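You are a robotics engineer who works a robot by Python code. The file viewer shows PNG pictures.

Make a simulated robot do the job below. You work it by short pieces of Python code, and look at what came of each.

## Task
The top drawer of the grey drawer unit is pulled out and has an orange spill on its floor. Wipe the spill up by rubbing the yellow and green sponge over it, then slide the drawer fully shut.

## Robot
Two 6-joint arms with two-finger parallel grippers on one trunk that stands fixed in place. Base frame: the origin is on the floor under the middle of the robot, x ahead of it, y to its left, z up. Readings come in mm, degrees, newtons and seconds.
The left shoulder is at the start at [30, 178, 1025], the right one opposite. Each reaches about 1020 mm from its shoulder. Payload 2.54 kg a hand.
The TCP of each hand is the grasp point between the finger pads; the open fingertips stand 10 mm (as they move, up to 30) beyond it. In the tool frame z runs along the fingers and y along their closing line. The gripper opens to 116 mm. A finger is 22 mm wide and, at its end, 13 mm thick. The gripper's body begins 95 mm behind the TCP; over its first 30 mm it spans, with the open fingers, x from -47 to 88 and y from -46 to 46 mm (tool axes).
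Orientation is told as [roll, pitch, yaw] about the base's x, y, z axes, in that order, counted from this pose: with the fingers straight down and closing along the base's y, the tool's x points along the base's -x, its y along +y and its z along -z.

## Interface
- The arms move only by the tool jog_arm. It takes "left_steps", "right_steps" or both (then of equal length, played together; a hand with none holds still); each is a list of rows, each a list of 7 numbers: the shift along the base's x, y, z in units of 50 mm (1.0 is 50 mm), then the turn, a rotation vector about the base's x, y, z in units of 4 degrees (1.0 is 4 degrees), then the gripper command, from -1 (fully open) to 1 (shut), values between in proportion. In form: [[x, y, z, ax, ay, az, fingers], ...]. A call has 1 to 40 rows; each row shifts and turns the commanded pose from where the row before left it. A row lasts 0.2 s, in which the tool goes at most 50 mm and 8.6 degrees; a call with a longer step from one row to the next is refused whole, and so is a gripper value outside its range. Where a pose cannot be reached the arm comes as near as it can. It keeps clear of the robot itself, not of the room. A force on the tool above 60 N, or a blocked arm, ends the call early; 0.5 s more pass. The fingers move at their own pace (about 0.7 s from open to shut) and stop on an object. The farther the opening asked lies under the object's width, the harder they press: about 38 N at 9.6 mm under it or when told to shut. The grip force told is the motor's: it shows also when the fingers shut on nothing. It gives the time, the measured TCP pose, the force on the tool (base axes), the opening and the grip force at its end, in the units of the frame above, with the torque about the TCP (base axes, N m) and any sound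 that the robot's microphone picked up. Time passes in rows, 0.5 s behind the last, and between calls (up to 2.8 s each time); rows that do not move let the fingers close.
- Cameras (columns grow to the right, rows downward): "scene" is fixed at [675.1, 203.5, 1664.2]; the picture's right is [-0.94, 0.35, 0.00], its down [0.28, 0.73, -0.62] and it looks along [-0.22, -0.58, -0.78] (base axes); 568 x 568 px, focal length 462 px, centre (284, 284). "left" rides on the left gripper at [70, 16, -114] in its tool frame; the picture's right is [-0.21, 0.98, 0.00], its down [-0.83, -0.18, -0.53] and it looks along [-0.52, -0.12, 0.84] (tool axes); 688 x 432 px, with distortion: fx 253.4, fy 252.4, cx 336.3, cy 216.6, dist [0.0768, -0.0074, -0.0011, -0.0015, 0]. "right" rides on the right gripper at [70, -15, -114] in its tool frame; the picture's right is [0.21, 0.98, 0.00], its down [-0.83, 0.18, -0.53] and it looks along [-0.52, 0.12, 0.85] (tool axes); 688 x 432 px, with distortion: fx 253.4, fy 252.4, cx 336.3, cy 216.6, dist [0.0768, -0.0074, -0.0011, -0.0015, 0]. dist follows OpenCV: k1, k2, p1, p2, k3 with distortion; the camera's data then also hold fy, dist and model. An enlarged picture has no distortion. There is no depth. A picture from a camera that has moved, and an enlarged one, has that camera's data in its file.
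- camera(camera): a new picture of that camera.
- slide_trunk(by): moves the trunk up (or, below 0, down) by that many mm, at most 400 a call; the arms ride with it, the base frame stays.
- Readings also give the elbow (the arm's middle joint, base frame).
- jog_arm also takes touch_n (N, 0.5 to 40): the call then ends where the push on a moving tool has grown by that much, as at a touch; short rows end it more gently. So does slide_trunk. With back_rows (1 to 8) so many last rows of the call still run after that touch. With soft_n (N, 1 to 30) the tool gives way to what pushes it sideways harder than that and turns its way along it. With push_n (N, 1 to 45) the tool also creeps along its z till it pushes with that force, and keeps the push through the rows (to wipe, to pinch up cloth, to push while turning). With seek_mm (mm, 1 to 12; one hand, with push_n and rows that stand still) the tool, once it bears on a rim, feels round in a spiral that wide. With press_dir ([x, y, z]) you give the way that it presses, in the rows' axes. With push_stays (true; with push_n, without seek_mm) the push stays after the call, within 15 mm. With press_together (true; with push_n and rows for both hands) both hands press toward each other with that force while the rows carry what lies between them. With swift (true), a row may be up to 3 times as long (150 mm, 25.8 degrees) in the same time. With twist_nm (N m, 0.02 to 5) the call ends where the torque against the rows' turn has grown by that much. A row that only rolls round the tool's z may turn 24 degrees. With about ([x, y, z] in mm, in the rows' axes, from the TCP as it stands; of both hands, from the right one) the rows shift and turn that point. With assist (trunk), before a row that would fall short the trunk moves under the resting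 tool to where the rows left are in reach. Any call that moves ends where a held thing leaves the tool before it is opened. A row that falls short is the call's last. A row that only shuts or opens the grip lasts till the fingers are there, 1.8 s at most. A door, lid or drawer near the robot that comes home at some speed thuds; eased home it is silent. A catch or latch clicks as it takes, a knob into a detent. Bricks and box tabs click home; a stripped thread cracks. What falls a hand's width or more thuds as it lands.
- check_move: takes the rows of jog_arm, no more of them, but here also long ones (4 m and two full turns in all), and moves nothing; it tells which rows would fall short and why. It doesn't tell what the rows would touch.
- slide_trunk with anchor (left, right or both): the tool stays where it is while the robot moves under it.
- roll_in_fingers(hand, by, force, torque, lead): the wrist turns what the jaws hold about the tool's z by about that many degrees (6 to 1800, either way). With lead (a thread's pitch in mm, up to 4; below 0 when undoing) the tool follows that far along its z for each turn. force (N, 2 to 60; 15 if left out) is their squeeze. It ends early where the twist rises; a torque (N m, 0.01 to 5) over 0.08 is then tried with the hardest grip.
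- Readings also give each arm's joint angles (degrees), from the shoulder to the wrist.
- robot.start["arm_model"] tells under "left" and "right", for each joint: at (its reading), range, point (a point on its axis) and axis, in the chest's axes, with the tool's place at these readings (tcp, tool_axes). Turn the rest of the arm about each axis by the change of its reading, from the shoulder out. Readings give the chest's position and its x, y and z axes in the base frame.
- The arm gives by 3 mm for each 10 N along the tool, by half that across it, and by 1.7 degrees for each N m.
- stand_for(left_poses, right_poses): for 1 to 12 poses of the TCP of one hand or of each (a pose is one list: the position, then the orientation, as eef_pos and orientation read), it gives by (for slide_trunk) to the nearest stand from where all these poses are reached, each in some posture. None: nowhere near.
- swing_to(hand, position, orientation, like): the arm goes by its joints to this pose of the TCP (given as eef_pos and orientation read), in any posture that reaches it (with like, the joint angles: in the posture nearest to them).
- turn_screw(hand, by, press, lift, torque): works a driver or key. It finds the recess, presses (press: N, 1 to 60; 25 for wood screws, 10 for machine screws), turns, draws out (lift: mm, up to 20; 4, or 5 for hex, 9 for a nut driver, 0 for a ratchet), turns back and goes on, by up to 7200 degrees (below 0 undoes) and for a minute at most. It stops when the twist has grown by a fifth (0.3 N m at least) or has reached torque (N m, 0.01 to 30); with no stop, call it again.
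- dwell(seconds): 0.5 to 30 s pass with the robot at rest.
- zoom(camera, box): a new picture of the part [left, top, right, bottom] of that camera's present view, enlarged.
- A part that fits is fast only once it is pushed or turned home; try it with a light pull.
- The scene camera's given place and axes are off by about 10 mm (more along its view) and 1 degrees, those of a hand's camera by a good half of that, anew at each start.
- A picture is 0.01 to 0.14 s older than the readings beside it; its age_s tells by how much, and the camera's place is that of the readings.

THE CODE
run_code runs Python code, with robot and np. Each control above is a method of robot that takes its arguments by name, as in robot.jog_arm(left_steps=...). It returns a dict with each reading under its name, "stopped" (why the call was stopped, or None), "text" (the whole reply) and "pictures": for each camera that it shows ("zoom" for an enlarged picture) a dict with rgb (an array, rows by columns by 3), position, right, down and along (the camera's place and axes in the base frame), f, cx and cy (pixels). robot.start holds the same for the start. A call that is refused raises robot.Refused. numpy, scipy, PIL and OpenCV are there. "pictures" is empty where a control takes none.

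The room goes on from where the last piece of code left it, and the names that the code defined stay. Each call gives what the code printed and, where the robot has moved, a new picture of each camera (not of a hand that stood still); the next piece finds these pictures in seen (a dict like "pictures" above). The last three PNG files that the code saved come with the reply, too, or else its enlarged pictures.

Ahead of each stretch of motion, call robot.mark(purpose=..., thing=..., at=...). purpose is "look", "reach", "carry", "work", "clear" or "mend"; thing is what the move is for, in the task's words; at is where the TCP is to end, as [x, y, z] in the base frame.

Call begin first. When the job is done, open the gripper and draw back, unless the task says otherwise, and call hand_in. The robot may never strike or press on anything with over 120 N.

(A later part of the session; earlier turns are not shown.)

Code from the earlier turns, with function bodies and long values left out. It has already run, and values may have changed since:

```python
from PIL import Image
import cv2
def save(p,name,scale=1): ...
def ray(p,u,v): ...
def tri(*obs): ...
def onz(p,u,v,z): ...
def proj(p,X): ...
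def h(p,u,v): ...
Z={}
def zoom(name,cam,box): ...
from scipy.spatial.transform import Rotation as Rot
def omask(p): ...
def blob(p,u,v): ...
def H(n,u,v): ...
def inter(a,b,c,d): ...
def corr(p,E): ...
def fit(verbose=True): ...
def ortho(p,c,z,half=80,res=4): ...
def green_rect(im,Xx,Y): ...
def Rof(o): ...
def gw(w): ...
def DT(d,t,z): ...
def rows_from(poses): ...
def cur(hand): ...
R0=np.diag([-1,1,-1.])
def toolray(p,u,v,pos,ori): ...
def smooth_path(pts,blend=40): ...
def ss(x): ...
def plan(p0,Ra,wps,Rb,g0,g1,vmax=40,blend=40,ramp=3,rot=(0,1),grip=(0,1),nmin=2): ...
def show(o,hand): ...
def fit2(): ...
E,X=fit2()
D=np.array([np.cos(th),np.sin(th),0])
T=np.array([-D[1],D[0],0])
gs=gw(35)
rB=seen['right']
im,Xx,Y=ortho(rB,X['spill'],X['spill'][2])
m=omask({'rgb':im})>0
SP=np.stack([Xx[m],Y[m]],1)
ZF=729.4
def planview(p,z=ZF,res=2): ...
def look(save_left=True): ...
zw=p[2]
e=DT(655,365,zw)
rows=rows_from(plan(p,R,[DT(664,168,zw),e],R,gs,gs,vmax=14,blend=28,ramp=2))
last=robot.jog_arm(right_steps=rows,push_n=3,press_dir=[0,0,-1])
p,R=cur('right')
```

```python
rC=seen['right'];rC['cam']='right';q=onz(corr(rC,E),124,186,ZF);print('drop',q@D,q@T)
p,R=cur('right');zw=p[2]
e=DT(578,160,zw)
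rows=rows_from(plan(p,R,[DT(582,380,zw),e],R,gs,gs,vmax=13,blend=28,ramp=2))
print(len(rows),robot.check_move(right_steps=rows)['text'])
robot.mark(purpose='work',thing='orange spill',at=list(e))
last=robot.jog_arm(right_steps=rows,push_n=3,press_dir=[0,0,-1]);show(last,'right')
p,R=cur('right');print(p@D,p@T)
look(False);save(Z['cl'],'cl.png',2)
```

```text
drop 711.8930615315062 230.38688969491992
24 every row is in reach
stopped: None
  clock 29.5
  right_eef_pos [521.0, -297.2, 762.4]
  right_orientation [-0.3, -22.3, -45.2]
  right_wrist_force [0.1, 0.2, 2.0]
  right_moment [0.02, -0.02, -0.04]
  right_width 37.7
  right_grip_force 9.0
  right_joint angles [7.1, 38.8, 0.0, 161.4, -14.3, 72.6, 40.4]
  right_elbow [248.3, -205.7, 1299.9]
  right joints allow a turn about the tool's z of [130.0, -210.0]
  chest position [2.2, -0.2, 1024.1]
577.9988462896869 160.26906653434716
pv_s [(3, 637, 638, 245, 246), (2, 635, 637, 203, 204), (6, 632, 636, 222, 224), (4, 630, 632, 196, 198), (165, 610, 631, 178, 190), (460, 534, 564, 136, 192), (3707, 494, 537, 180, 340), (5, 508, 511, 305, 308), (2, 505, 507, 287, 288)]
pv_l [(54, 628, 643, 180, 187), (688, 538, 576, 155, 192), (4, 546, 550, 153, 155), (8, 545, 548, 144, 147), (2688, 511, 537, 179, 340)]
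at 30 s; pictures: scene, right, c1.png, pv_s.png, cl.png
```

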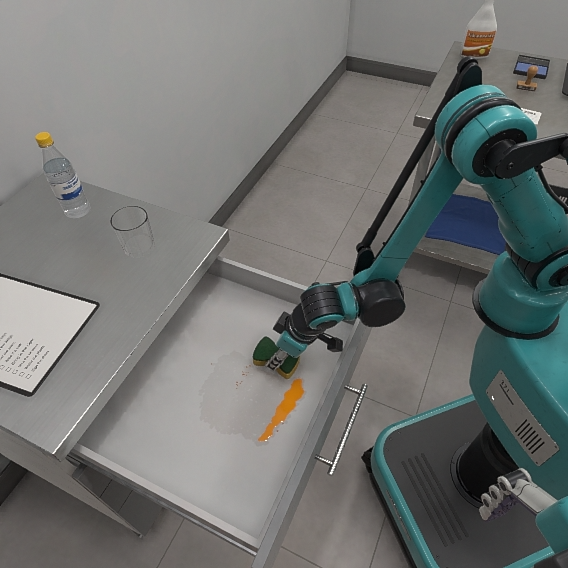

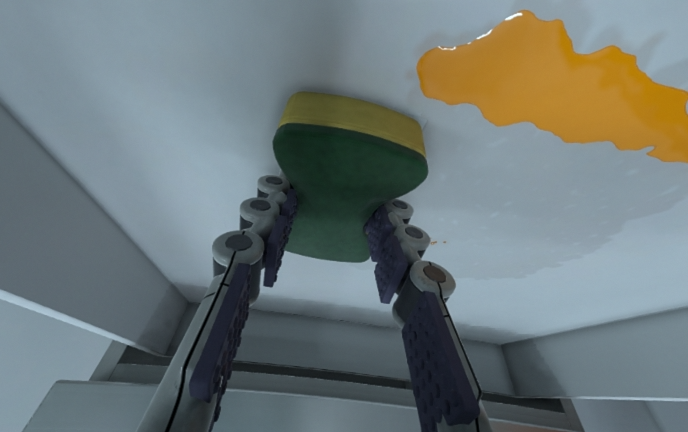

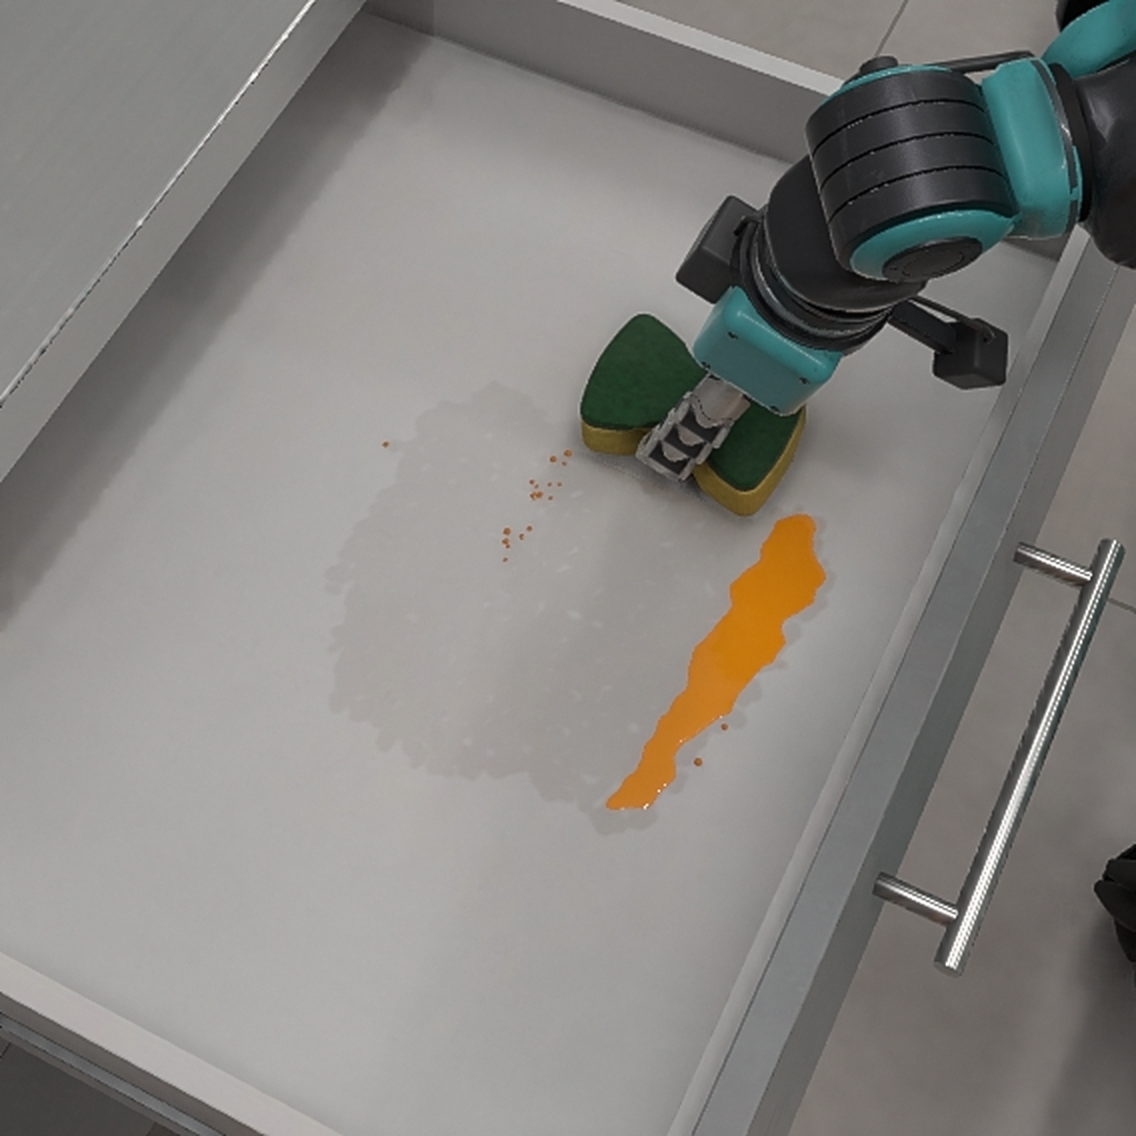

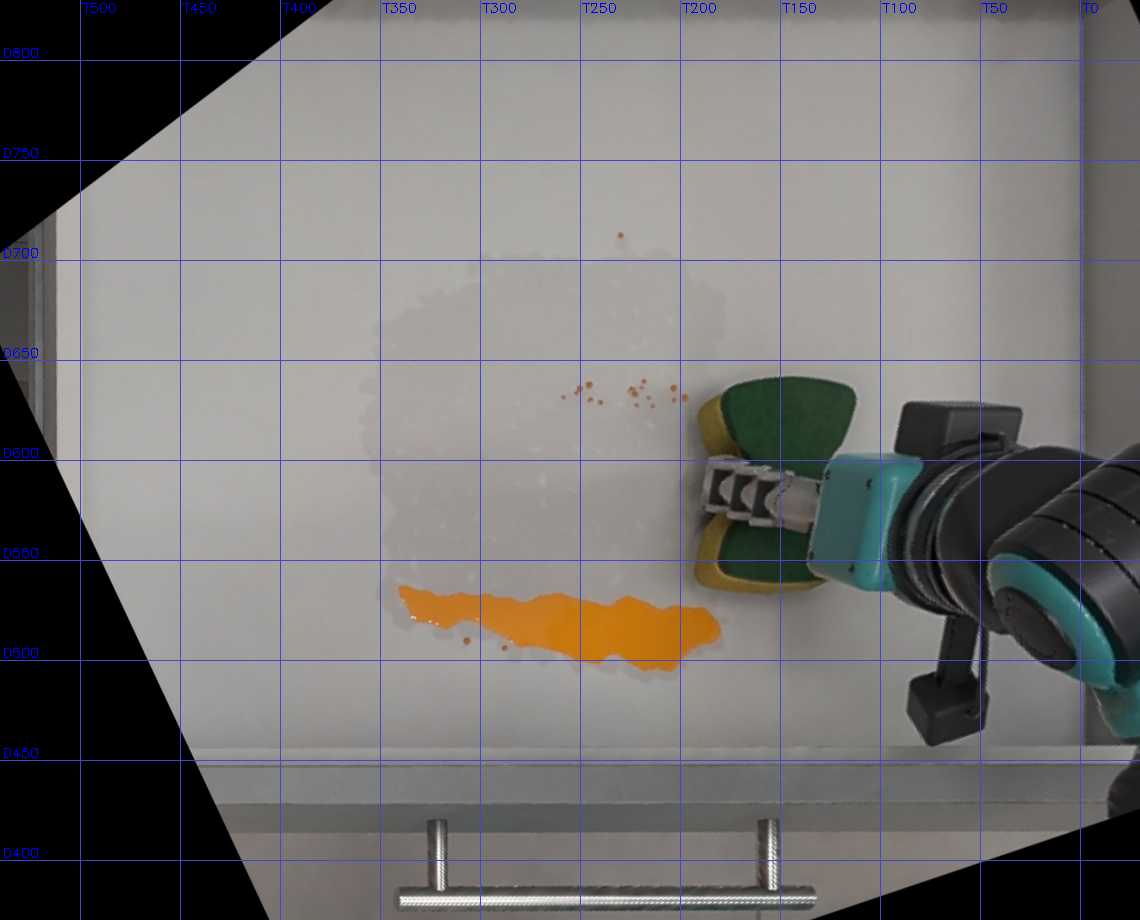

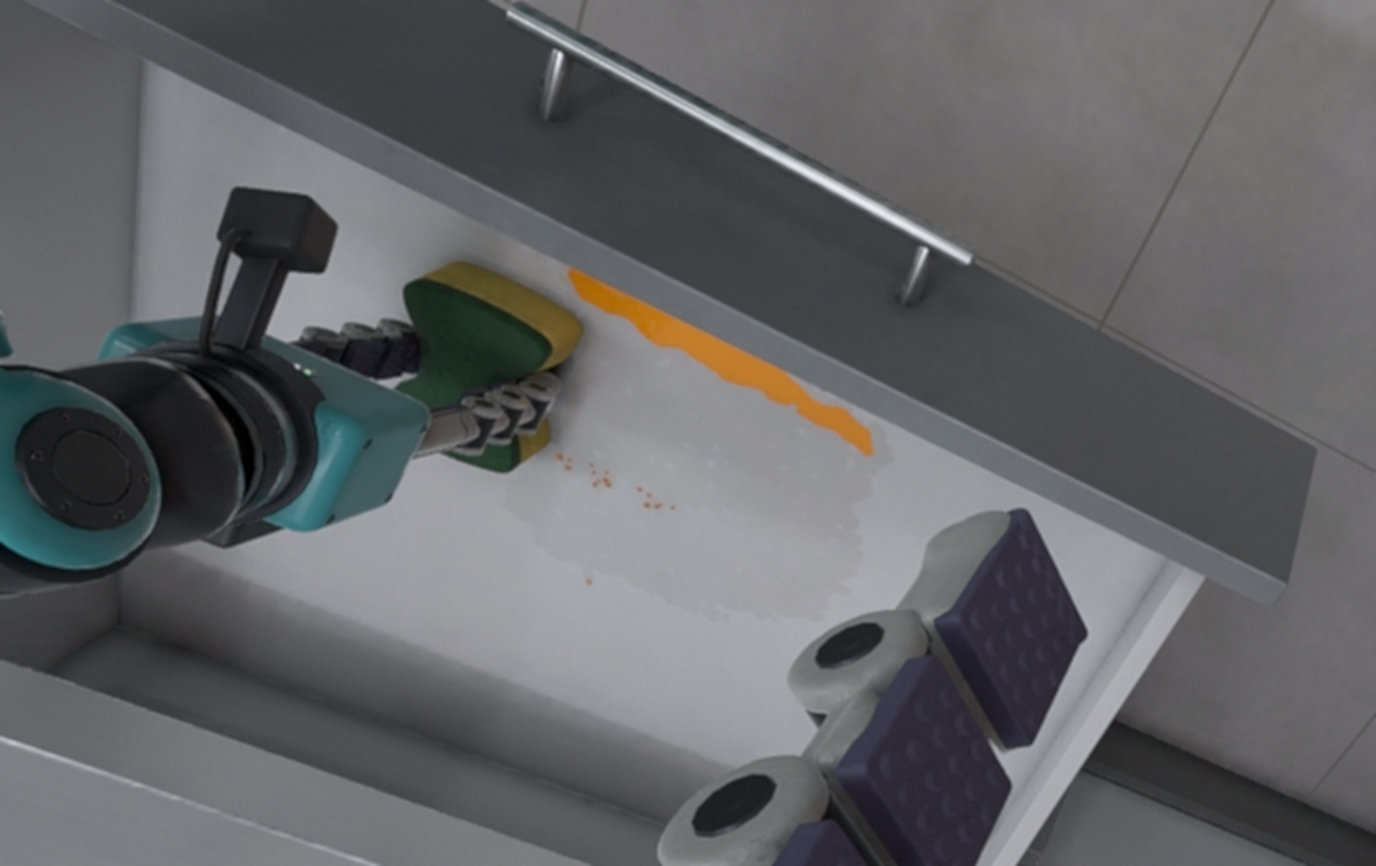

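```python
p,R=cur('right');M=R.as_matrix()@R0
c1=corr(Z['c1'],E);cl=corr(Z['cl'],E)
CB=[]
for a,b in [((1008,332),(233,187)),((1005,381),(311,197)),((967,390),(338,224)),((934,372),(325,273))]:
    q,er=tri(h(c1,*a),h(cl,*b));CB.append(M.T@(q-p));print(round(q@D),round(q@T),q[2],er,CB[-1].round())
ax=np.array([[0.21,0.98,0],[-0.83,0.18,-0.53],[-0.52,0.12,0.85]])
CB=np.array([np.array([70,-15,-114])+a*ax[0]+b*ax[1]+c*ax[2] for a in(-16,16) for b in(-16,16) for c in(8,-28)]+[[x,y,z] for x in(-47,30) for y in(-48,48) for z in(-90,-125)])
for psi,d in((45,530),(55,522),(-75,518),(-82,515)):
    Rn=Rot.from_euler('z',psi,degrees=True)*R
    Q=DT(d,150,p[2])+CB@(Rn.as_matrix()@R0).T
    print(psi,'min D',(Q@D).min().round(),'z there',Q[np.argmin(Q@D),2].round(),'low pts',(Q@D)[Q[:,2]<840].min().round())
    print(robot.check_move(right_steps=rows_from([(p,R,gs),(DT(d,135,p[2]),Rn,gs),(DT(d,200,p[2]),Rn,gs),(DT(d+5,350,p[2]),Rn,gs)]))['text'])
```

```text
446 129 859.9 [0.6, 0.6] [  85.  -32. -140.]
440 150 854.1 [1.1, 1.1] [  93.  -11. -137.]
454 154 844.1 [0.4, 0.4] [  84.   -7. -123.]
468 160 857.5 [1.0, 1.0] [  66.   -1. -130.]
45 min D 433.0 z there 844.0 low pts 450.0
right hand would fall short: row 1, 2 (row 1: joint 3 at its end (1 is at the shoulder); short by 27.0 mm and 22.0 degrees; another posture of the arm reaches the last pose; with assist the robot looks for a place from which the rows are in reach)
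55 min D 439.0 z there 866.0 low pts 447.0
right hand would fall short: row 1, 2 (row 1: joint 3 at its end (1 is at the shoulder); short by 34.0 mm and 31.0 degrees; another posture of the arm reaches the last pose; with assist the robot looks for a place from which the rows are in reach)
-75 min D 448.0 z there 846.0 low pts 456.0
every row is in reach
-82 min D 458.0 z there 867.0 low pts 459.0
every row is in reach
at 30 s; pictures: scene
```

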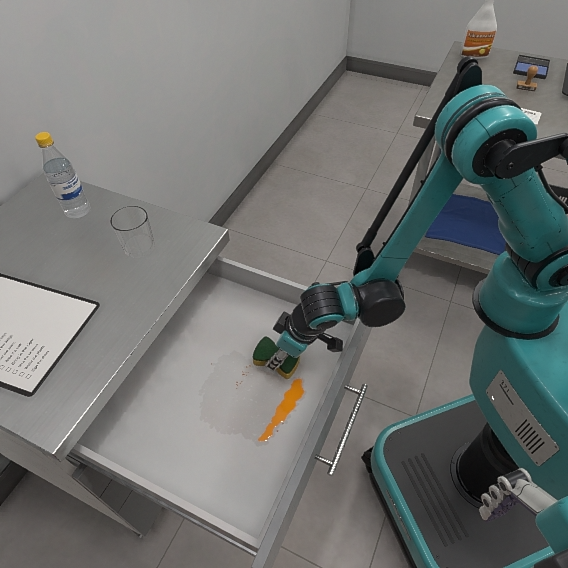

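```python
p,R=cur('right');zw=p[2];Rn=Rot.from_euler('z',-80,degrees=True)*R
e=DT(523,322,zw)
ps=plan(p,R,[DT(550,115,zw),DT(512,115,zw),DT(513,230,zw),e],R,gs,gs,vmax=11.5,blend=[20,18,40],ramp=2)
ang=np.r_[0,np.cumsum([4,7,8.3,8.3,8.3,8.3,8.3,8.3,8.3,7,3.9])]
ps=[(q,Rot.from_euler('z',-ang[min(i,len(ang)-1)],degrees=True)*R,g) for i,(q,_,g) in enumerate(ps)]
print([(round(q@D),round(q@T),round(((q+CB@(r_.as_matrix()@R0).T)@D).min())) for q,r_,g in ps[:14]])
rows=rows_from(ps);ck=robot.check_move(right_steps=rows)['text'];print(len(rows),ck)
if 'every row' in ck:
    robot.mark(purpose='work',thing='orange spill',at=list(e))
    last=robot.jog_arm(right_steps=rows,push_n=3,press_dir=[0,0,-1]);show(last,'right')
    p,R=cur('right');print(p@D,p@T)
    look(False);save(Z['cl'],'cl.png',2)
```

```text
[(578, 160, 435), (576, 157, 433), (572, 151, 431), (566, 141, 425), (560, 132, 423), (553, 123, 422), (544, 117, 421), (533, 115, 421), (522, 116, 424), (514, 123, 432), (512, 134, 444), (512, 145, 453), (512, 156, 453), (512, 167, 453)]
28 every row is in reach
stopped: None
  clock 36.0
  right_eef_pos [596.3, -144.1, 762.1]
  right_orientation [-0.1, -22.5, -125.2]
  right_wrist_force [-1.5, -0.4, 2.8]
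  right_moment [-0.01, 0.03, -0.01]
  right_width 37.7
  right_grip_force 8.8
  right_joint angles [-10.1, 56.5, 0.0, 134.5, -16.1, 105.7, 133.1]
  right_elbow [321.4, -125.9, 1220.5]
  right joints allow a turn about the tool's z of [40.0, -300.0]
  chest position [2.5, 0.2, 1024.1]
522.422522536204 321.5792405409735
pv_s [(3, 637, 638, 245, 246), (5, 632, 636, 222, 224), (3, 630, 632, 197, 198)]
pv_l []
at 36 s; pictures: scene, right, c1.png, pv_s.png, cl.png
```

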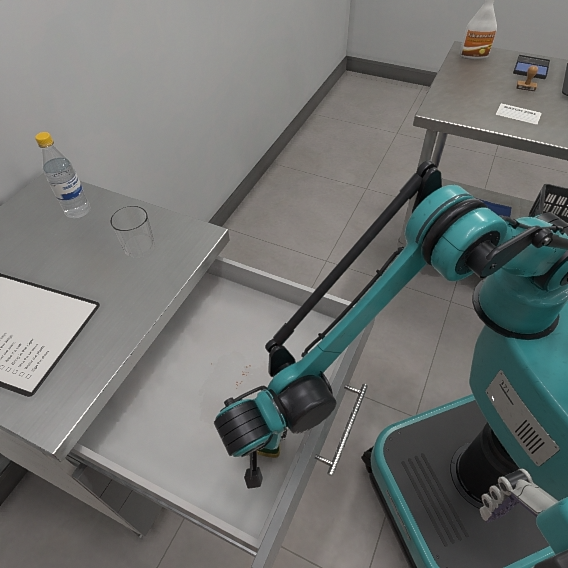

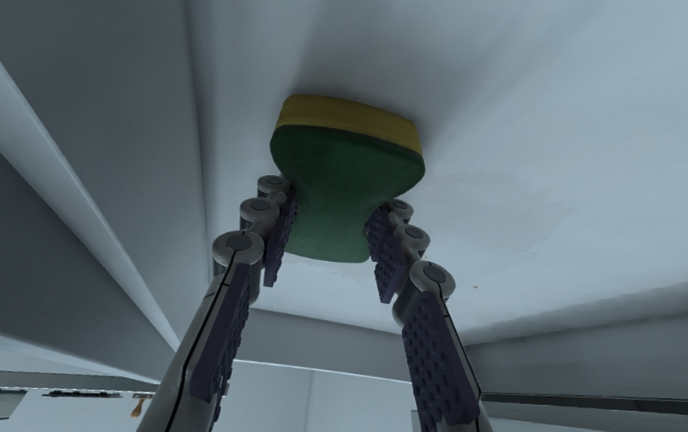

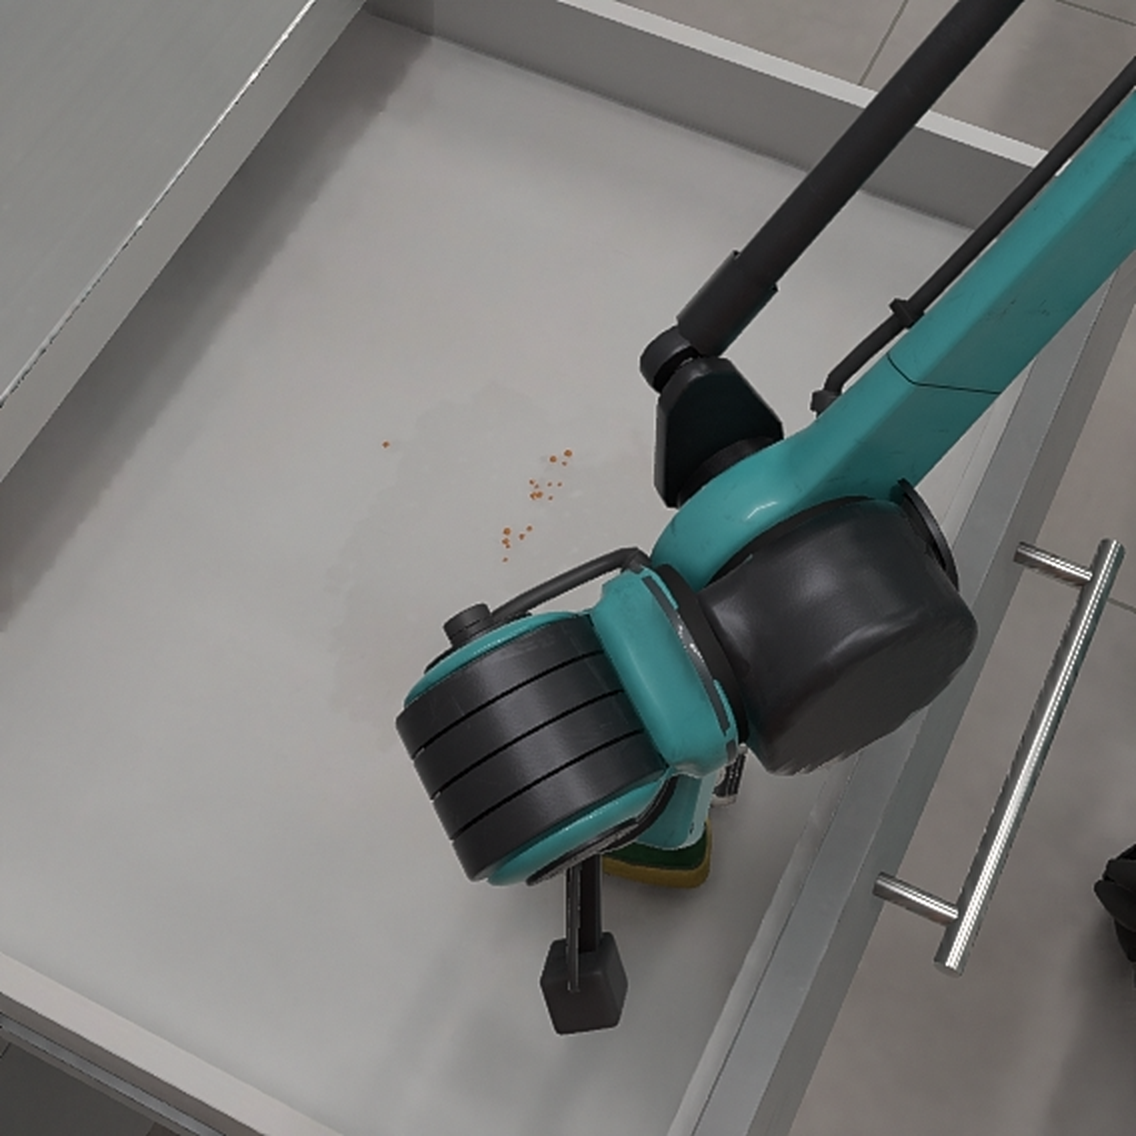

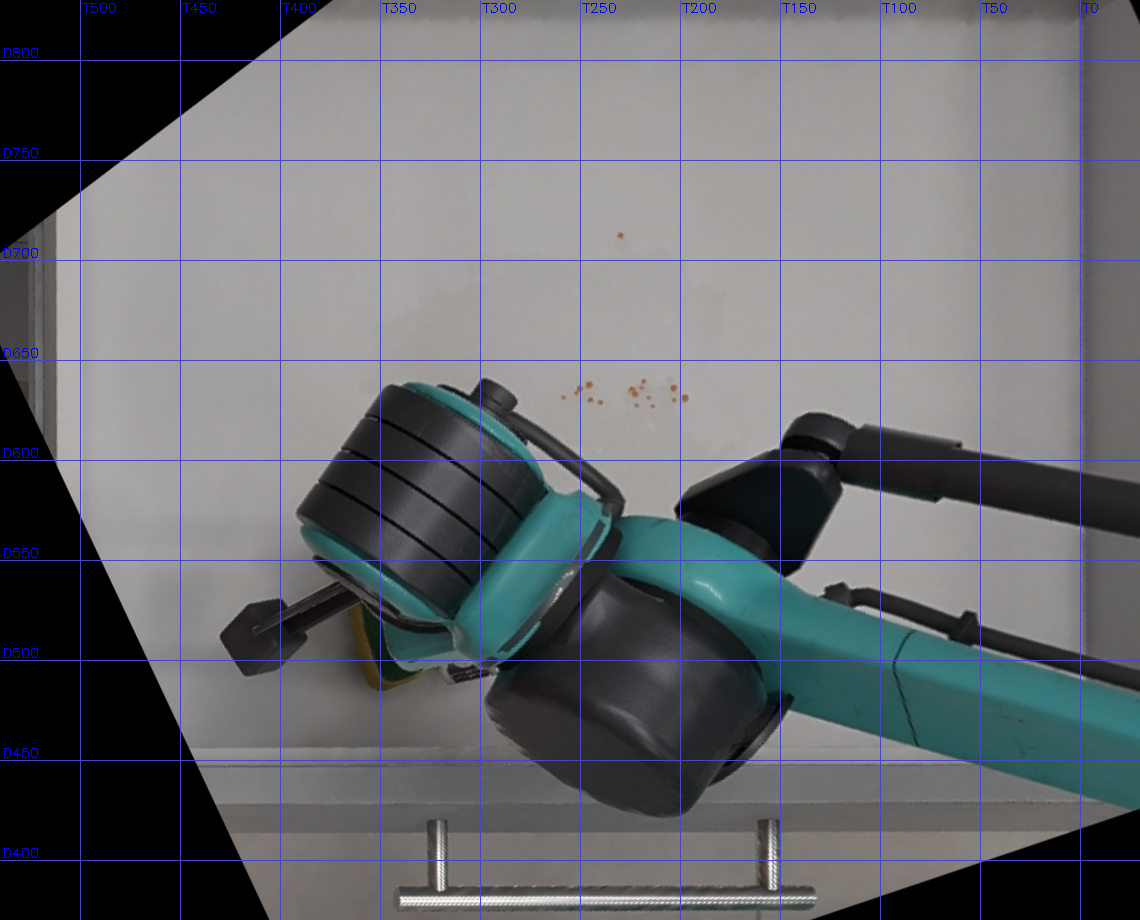

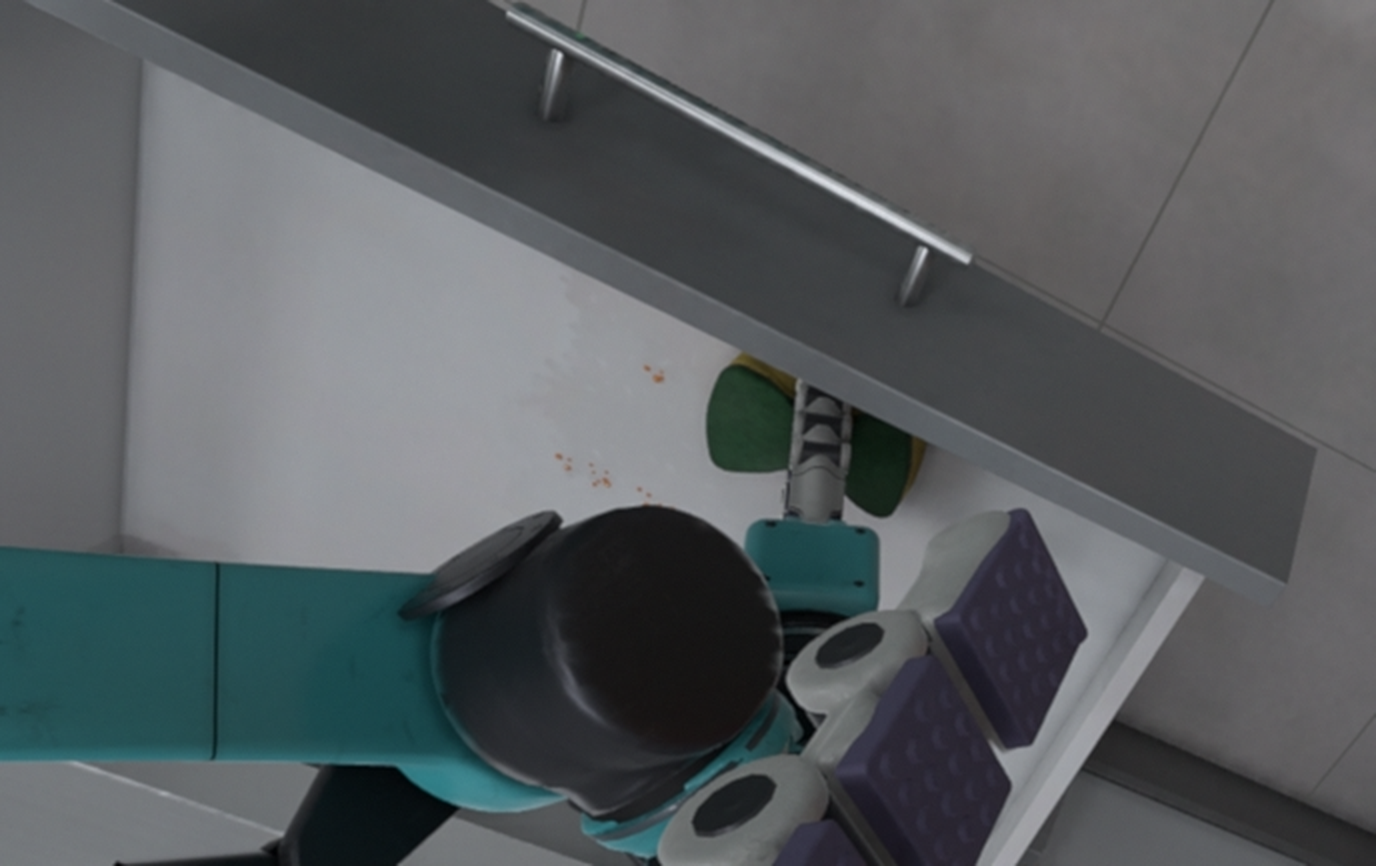

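```python
q=onz(corr(Z['cl'],E),655/2,375/2,ZF);print(q@D,q@T)
z1=zoom('d1','right',[190,150,500,345])
im=planview(z1)[0];Image.fromarray(im).save('pv_r.png')
```

```text
551.8040742823786 230.11091587616465
at 36 s; pictures: d1.png, pv_r.png
```

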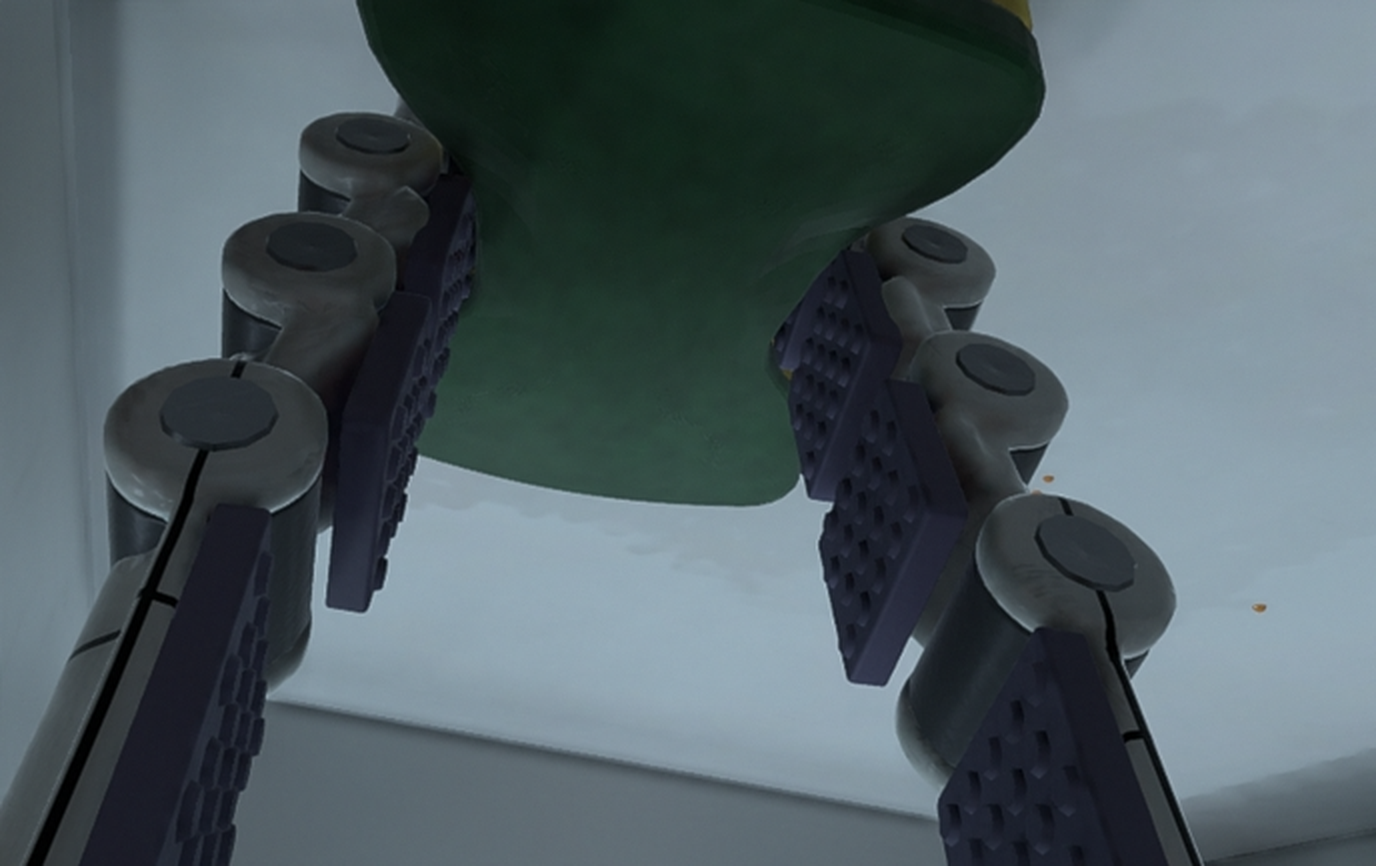

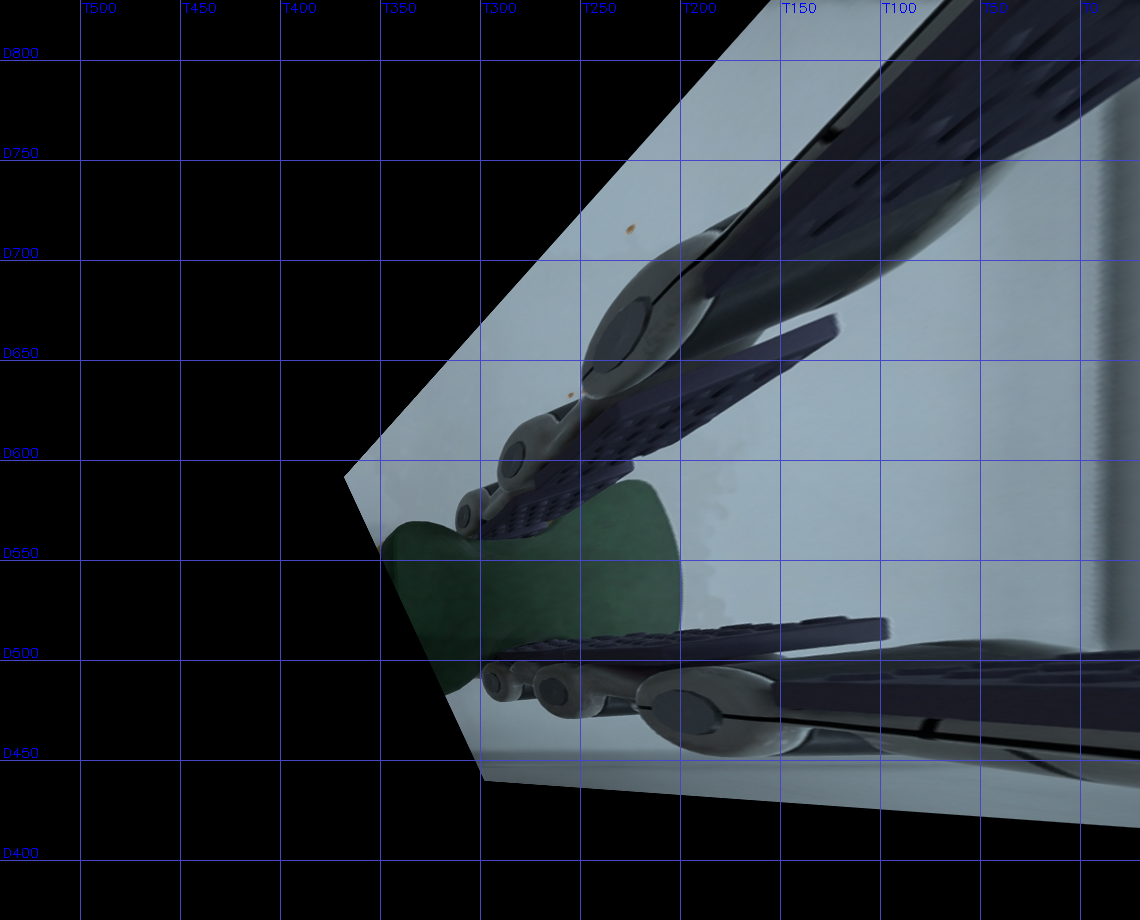

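```python
p,R=cur('right');zw=p[2]
e=DT(708,230,zw)
rows=rows_from(plan(p,R,[DT(518,232,zw),e],R,gs,gs,vmax=15,blend=35,ramp=2))
ck=robot.check_move(right_steps=rows)['text'];print(len(rows),ck)
if 'every row' in ck:
    robot.mark(purpose='work',thing='orange spill',at=list(e))
    last=robot.jog_arm(right_steps=rows,push_n=3,press_dir=[0,0,-1]);show(last,'right')
    p,R=cur('right');print(p@D,p@T)
    look(False);save(Z['cl'],'cl.png',2)
```

```text
20 every row is in reach
stopped: None
  clock 40.9
  right_eef_pos [661.9, -339.9, 762.3]
  right_orientation [-0.3, -22.3, -125.1]
  right_wrist_force [-1.7, 1.7, 2.7]
  right_moment [0.02, 0.06, 0.0]
  right_width 37.7
  right_grip_force 9.3
  right_joint angles [7.2, 64.8, 0.0, 124.4, -19.8, 100.3, 116.1]
  right_elbow [348.3, -217.4, 1177.1]
  right joints allow a turn about the tool's z of [50.0, -280.0]
  chest position [2.6, -0.2, 1024.1]
707.5804769236668 230.15970254689745
pv_s [(2, 703, 704, 264, 265), (257, 670, 692, 231, 265), (3, 550, 552, 332, 334), (5, 547, 549, 319, 321), (3, 547, 548, 314, 316)]
pv_l [(2, 708, 710, 172, 173), (6, 705, 711, 169, 171), (190, 676, 707, 250, 263), (22, 691, 703, 175, 182), (11, 695, 701, 183, 186), (5, 693, 697, 189, 191), (11, 690, 695, 242, 247), (2, 692, 694, 198, 199), (15, 689, 694, 180, 186), (4, 685, 688, 242, 245), (5, 682, 688, 236, 238), (30, 674, 682, 243, 260)]
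at 41 s; pictures: scene, right, c1.png, pv_s.png, cl.png
```

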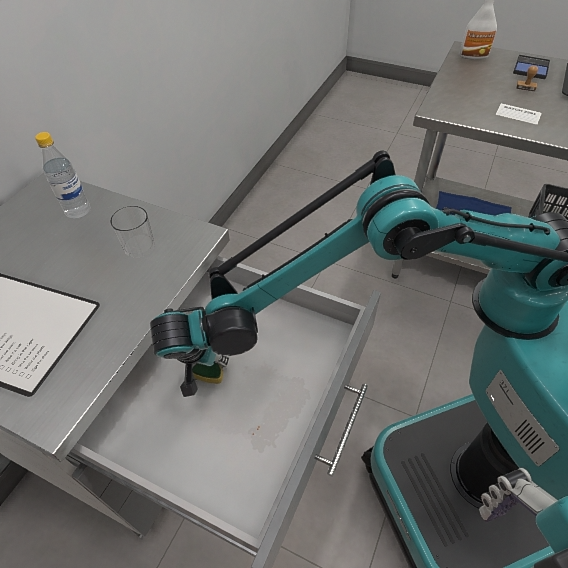

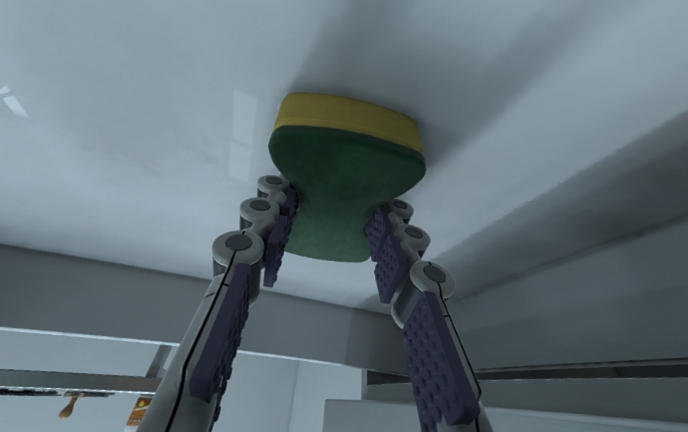

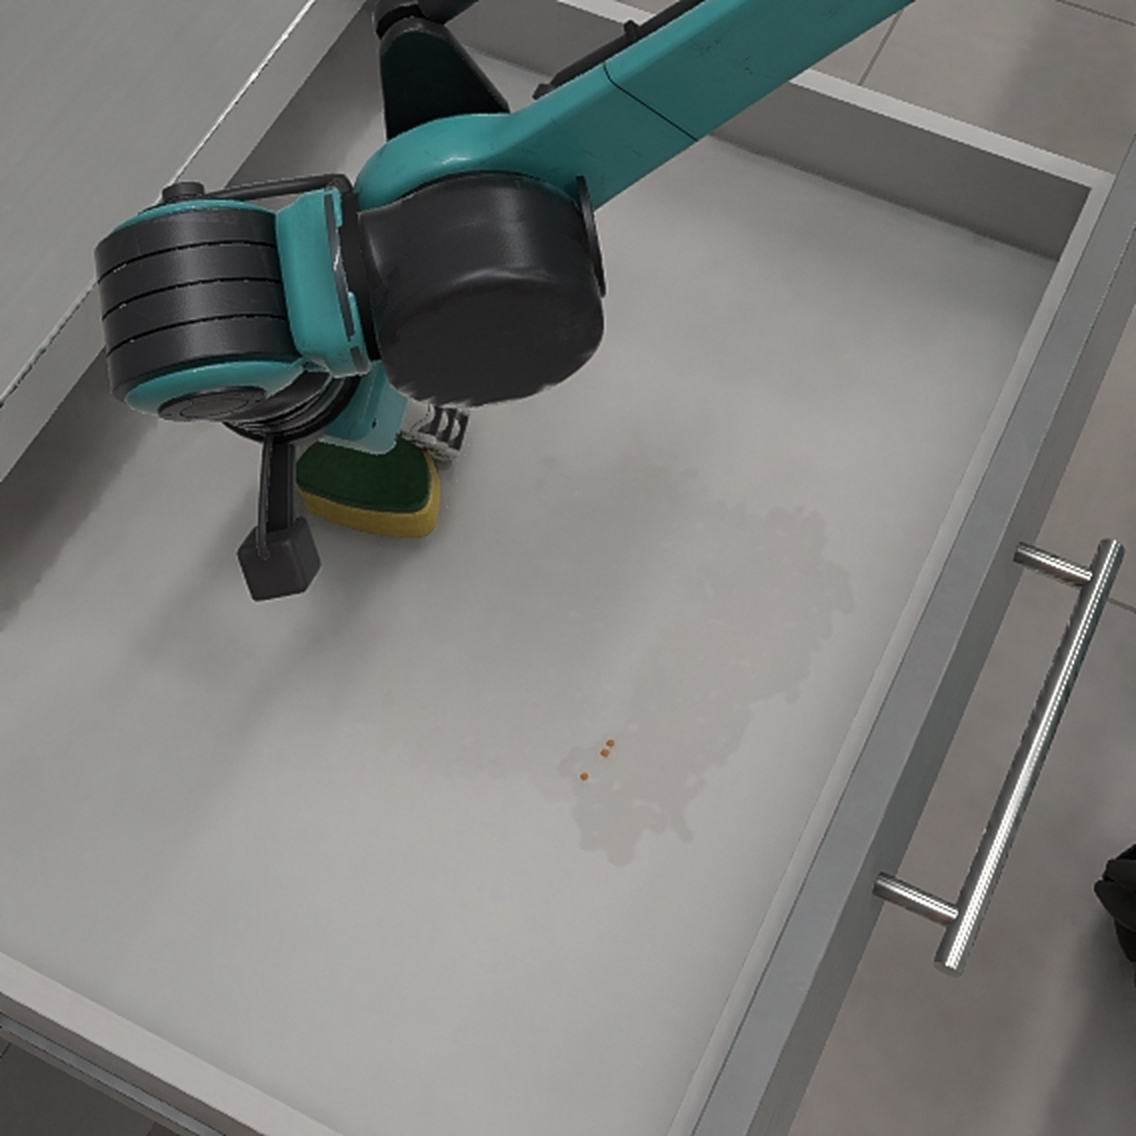

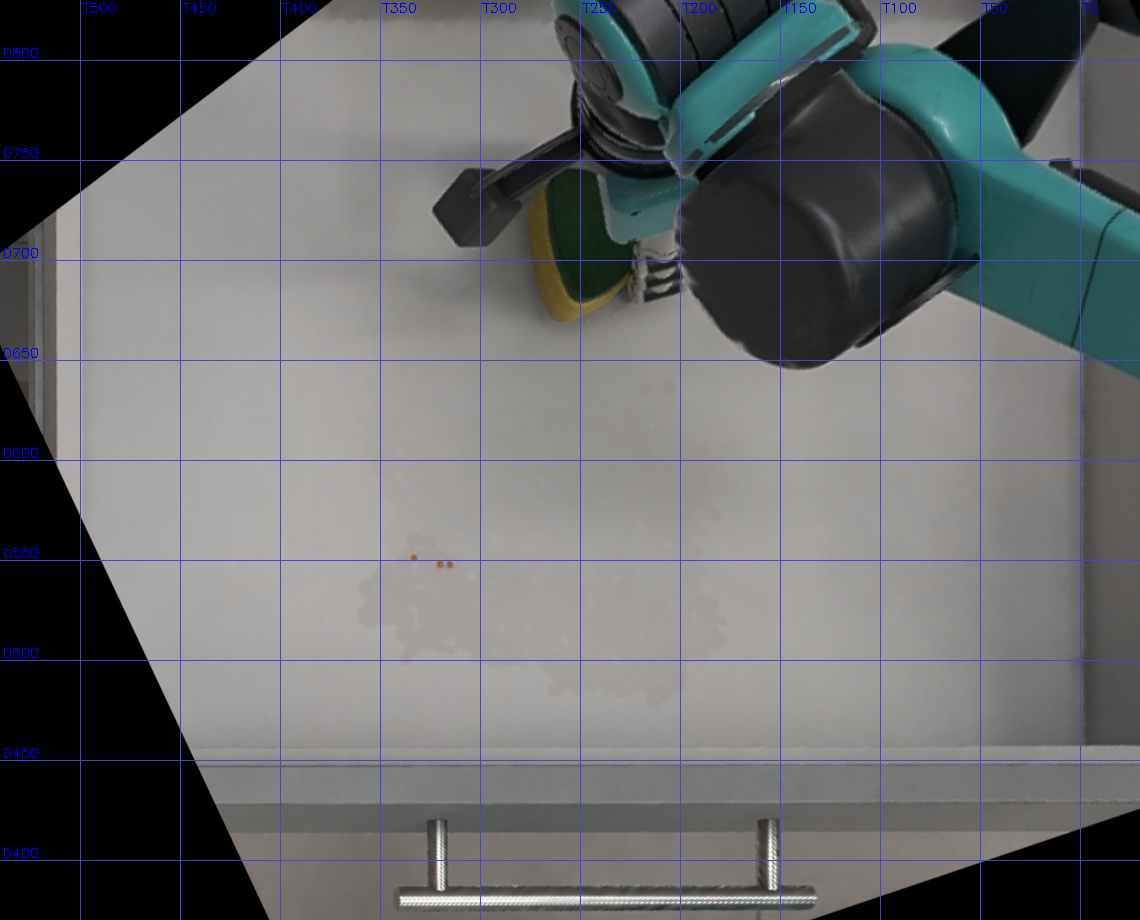

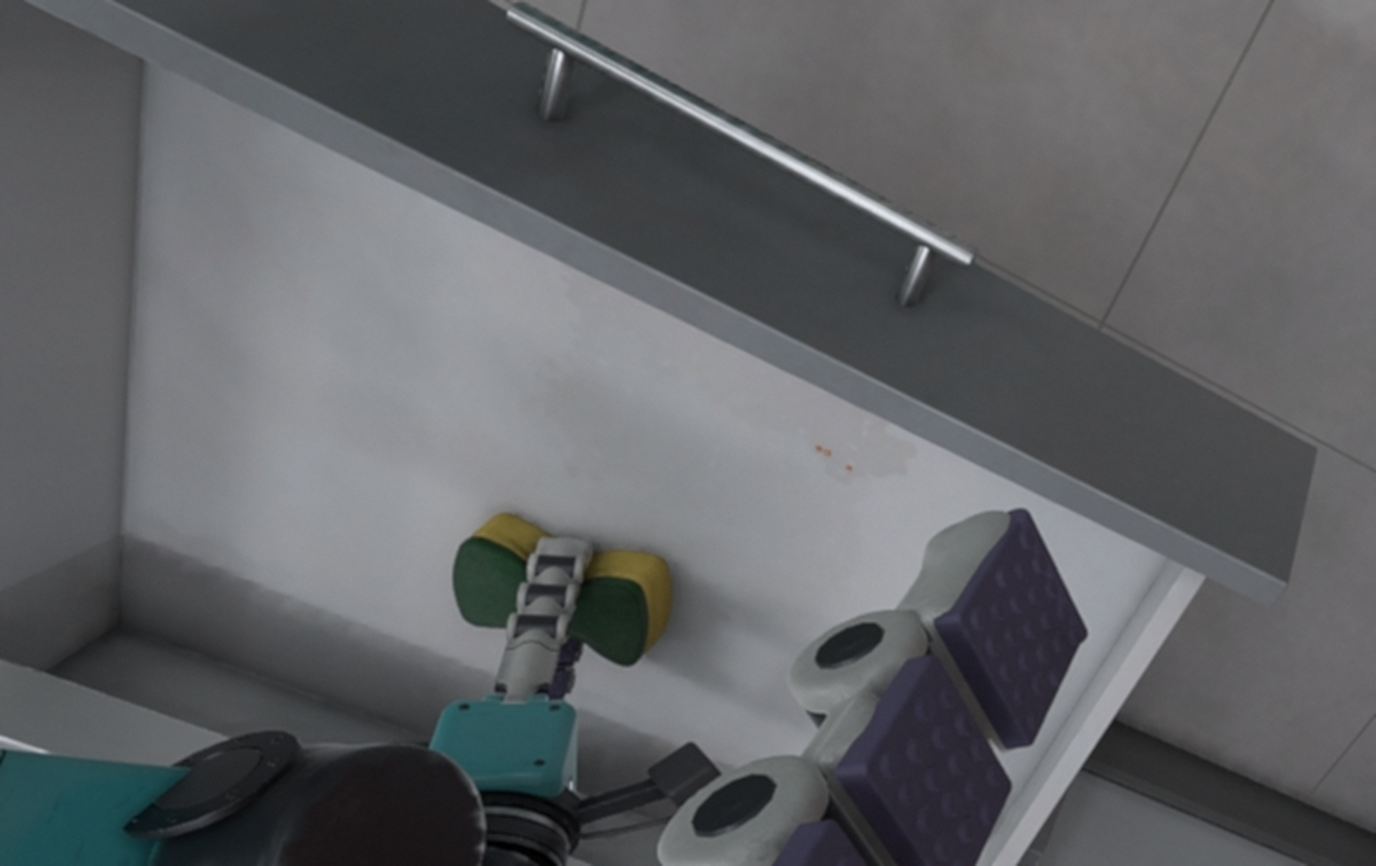

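```python
p,R=cur('right');zw=p[2];Rn=Rot.from_euler('z',35,degrees=True)*R
e=DT(547,342,zw)
rows=rows_from(plan(p,R,[DT(552,275,zw),e],Rn,gs,gs,vmax=17,blend=30,ramp=3,rot=(0,.7)))
ck=robot.check_move(right_steps=rows)['text'];print(len(rows),ck)
if 'every row' in ck:
    robot.mark(purpose='work',thing='orange spill',at=list(e))
    last=robot.jog_arm(right_steps=rows,push_n=3,press_dir=[0,0,-1]);show(last,'right')
    p,R=cur('right');print(p@D,p@T)
    look(False);save(Z['cl'],'cl.png',2)
```

```text
17 every row is in reach
stopped: None
  clock 44.9
  right_eef_pos [626.9, -147.0, 761.7]
  right_orientation [-0.2, -22.4, -90.4]
  right_wrist_force [-0.8, -0.8, 3.0]
  right_moment [0.0, 0.07, 0.0]
  right_width 37.7
  right_grip_force 9.3
  right_joint angles [-11.6, 54.5, 0.0, 137.1, -21.8, 94.7, 101.2]
  right_elbow [313.6, -120.5, 1229.3]
  right joints allow a turn about the tool's z of [70.0, -270.0]
  chest position [2.4, 0.2, 1024.1]
546.0420844970461 341.24866587009666
pv_s []
pv_l [(4, 565, 569, 286, 288), (7, 524, 529, 331, 333), (8, 519, 523, 333, 337)]
at 45 s; pictures: scene, right, c1.png, pv_s.png, cl.png
```

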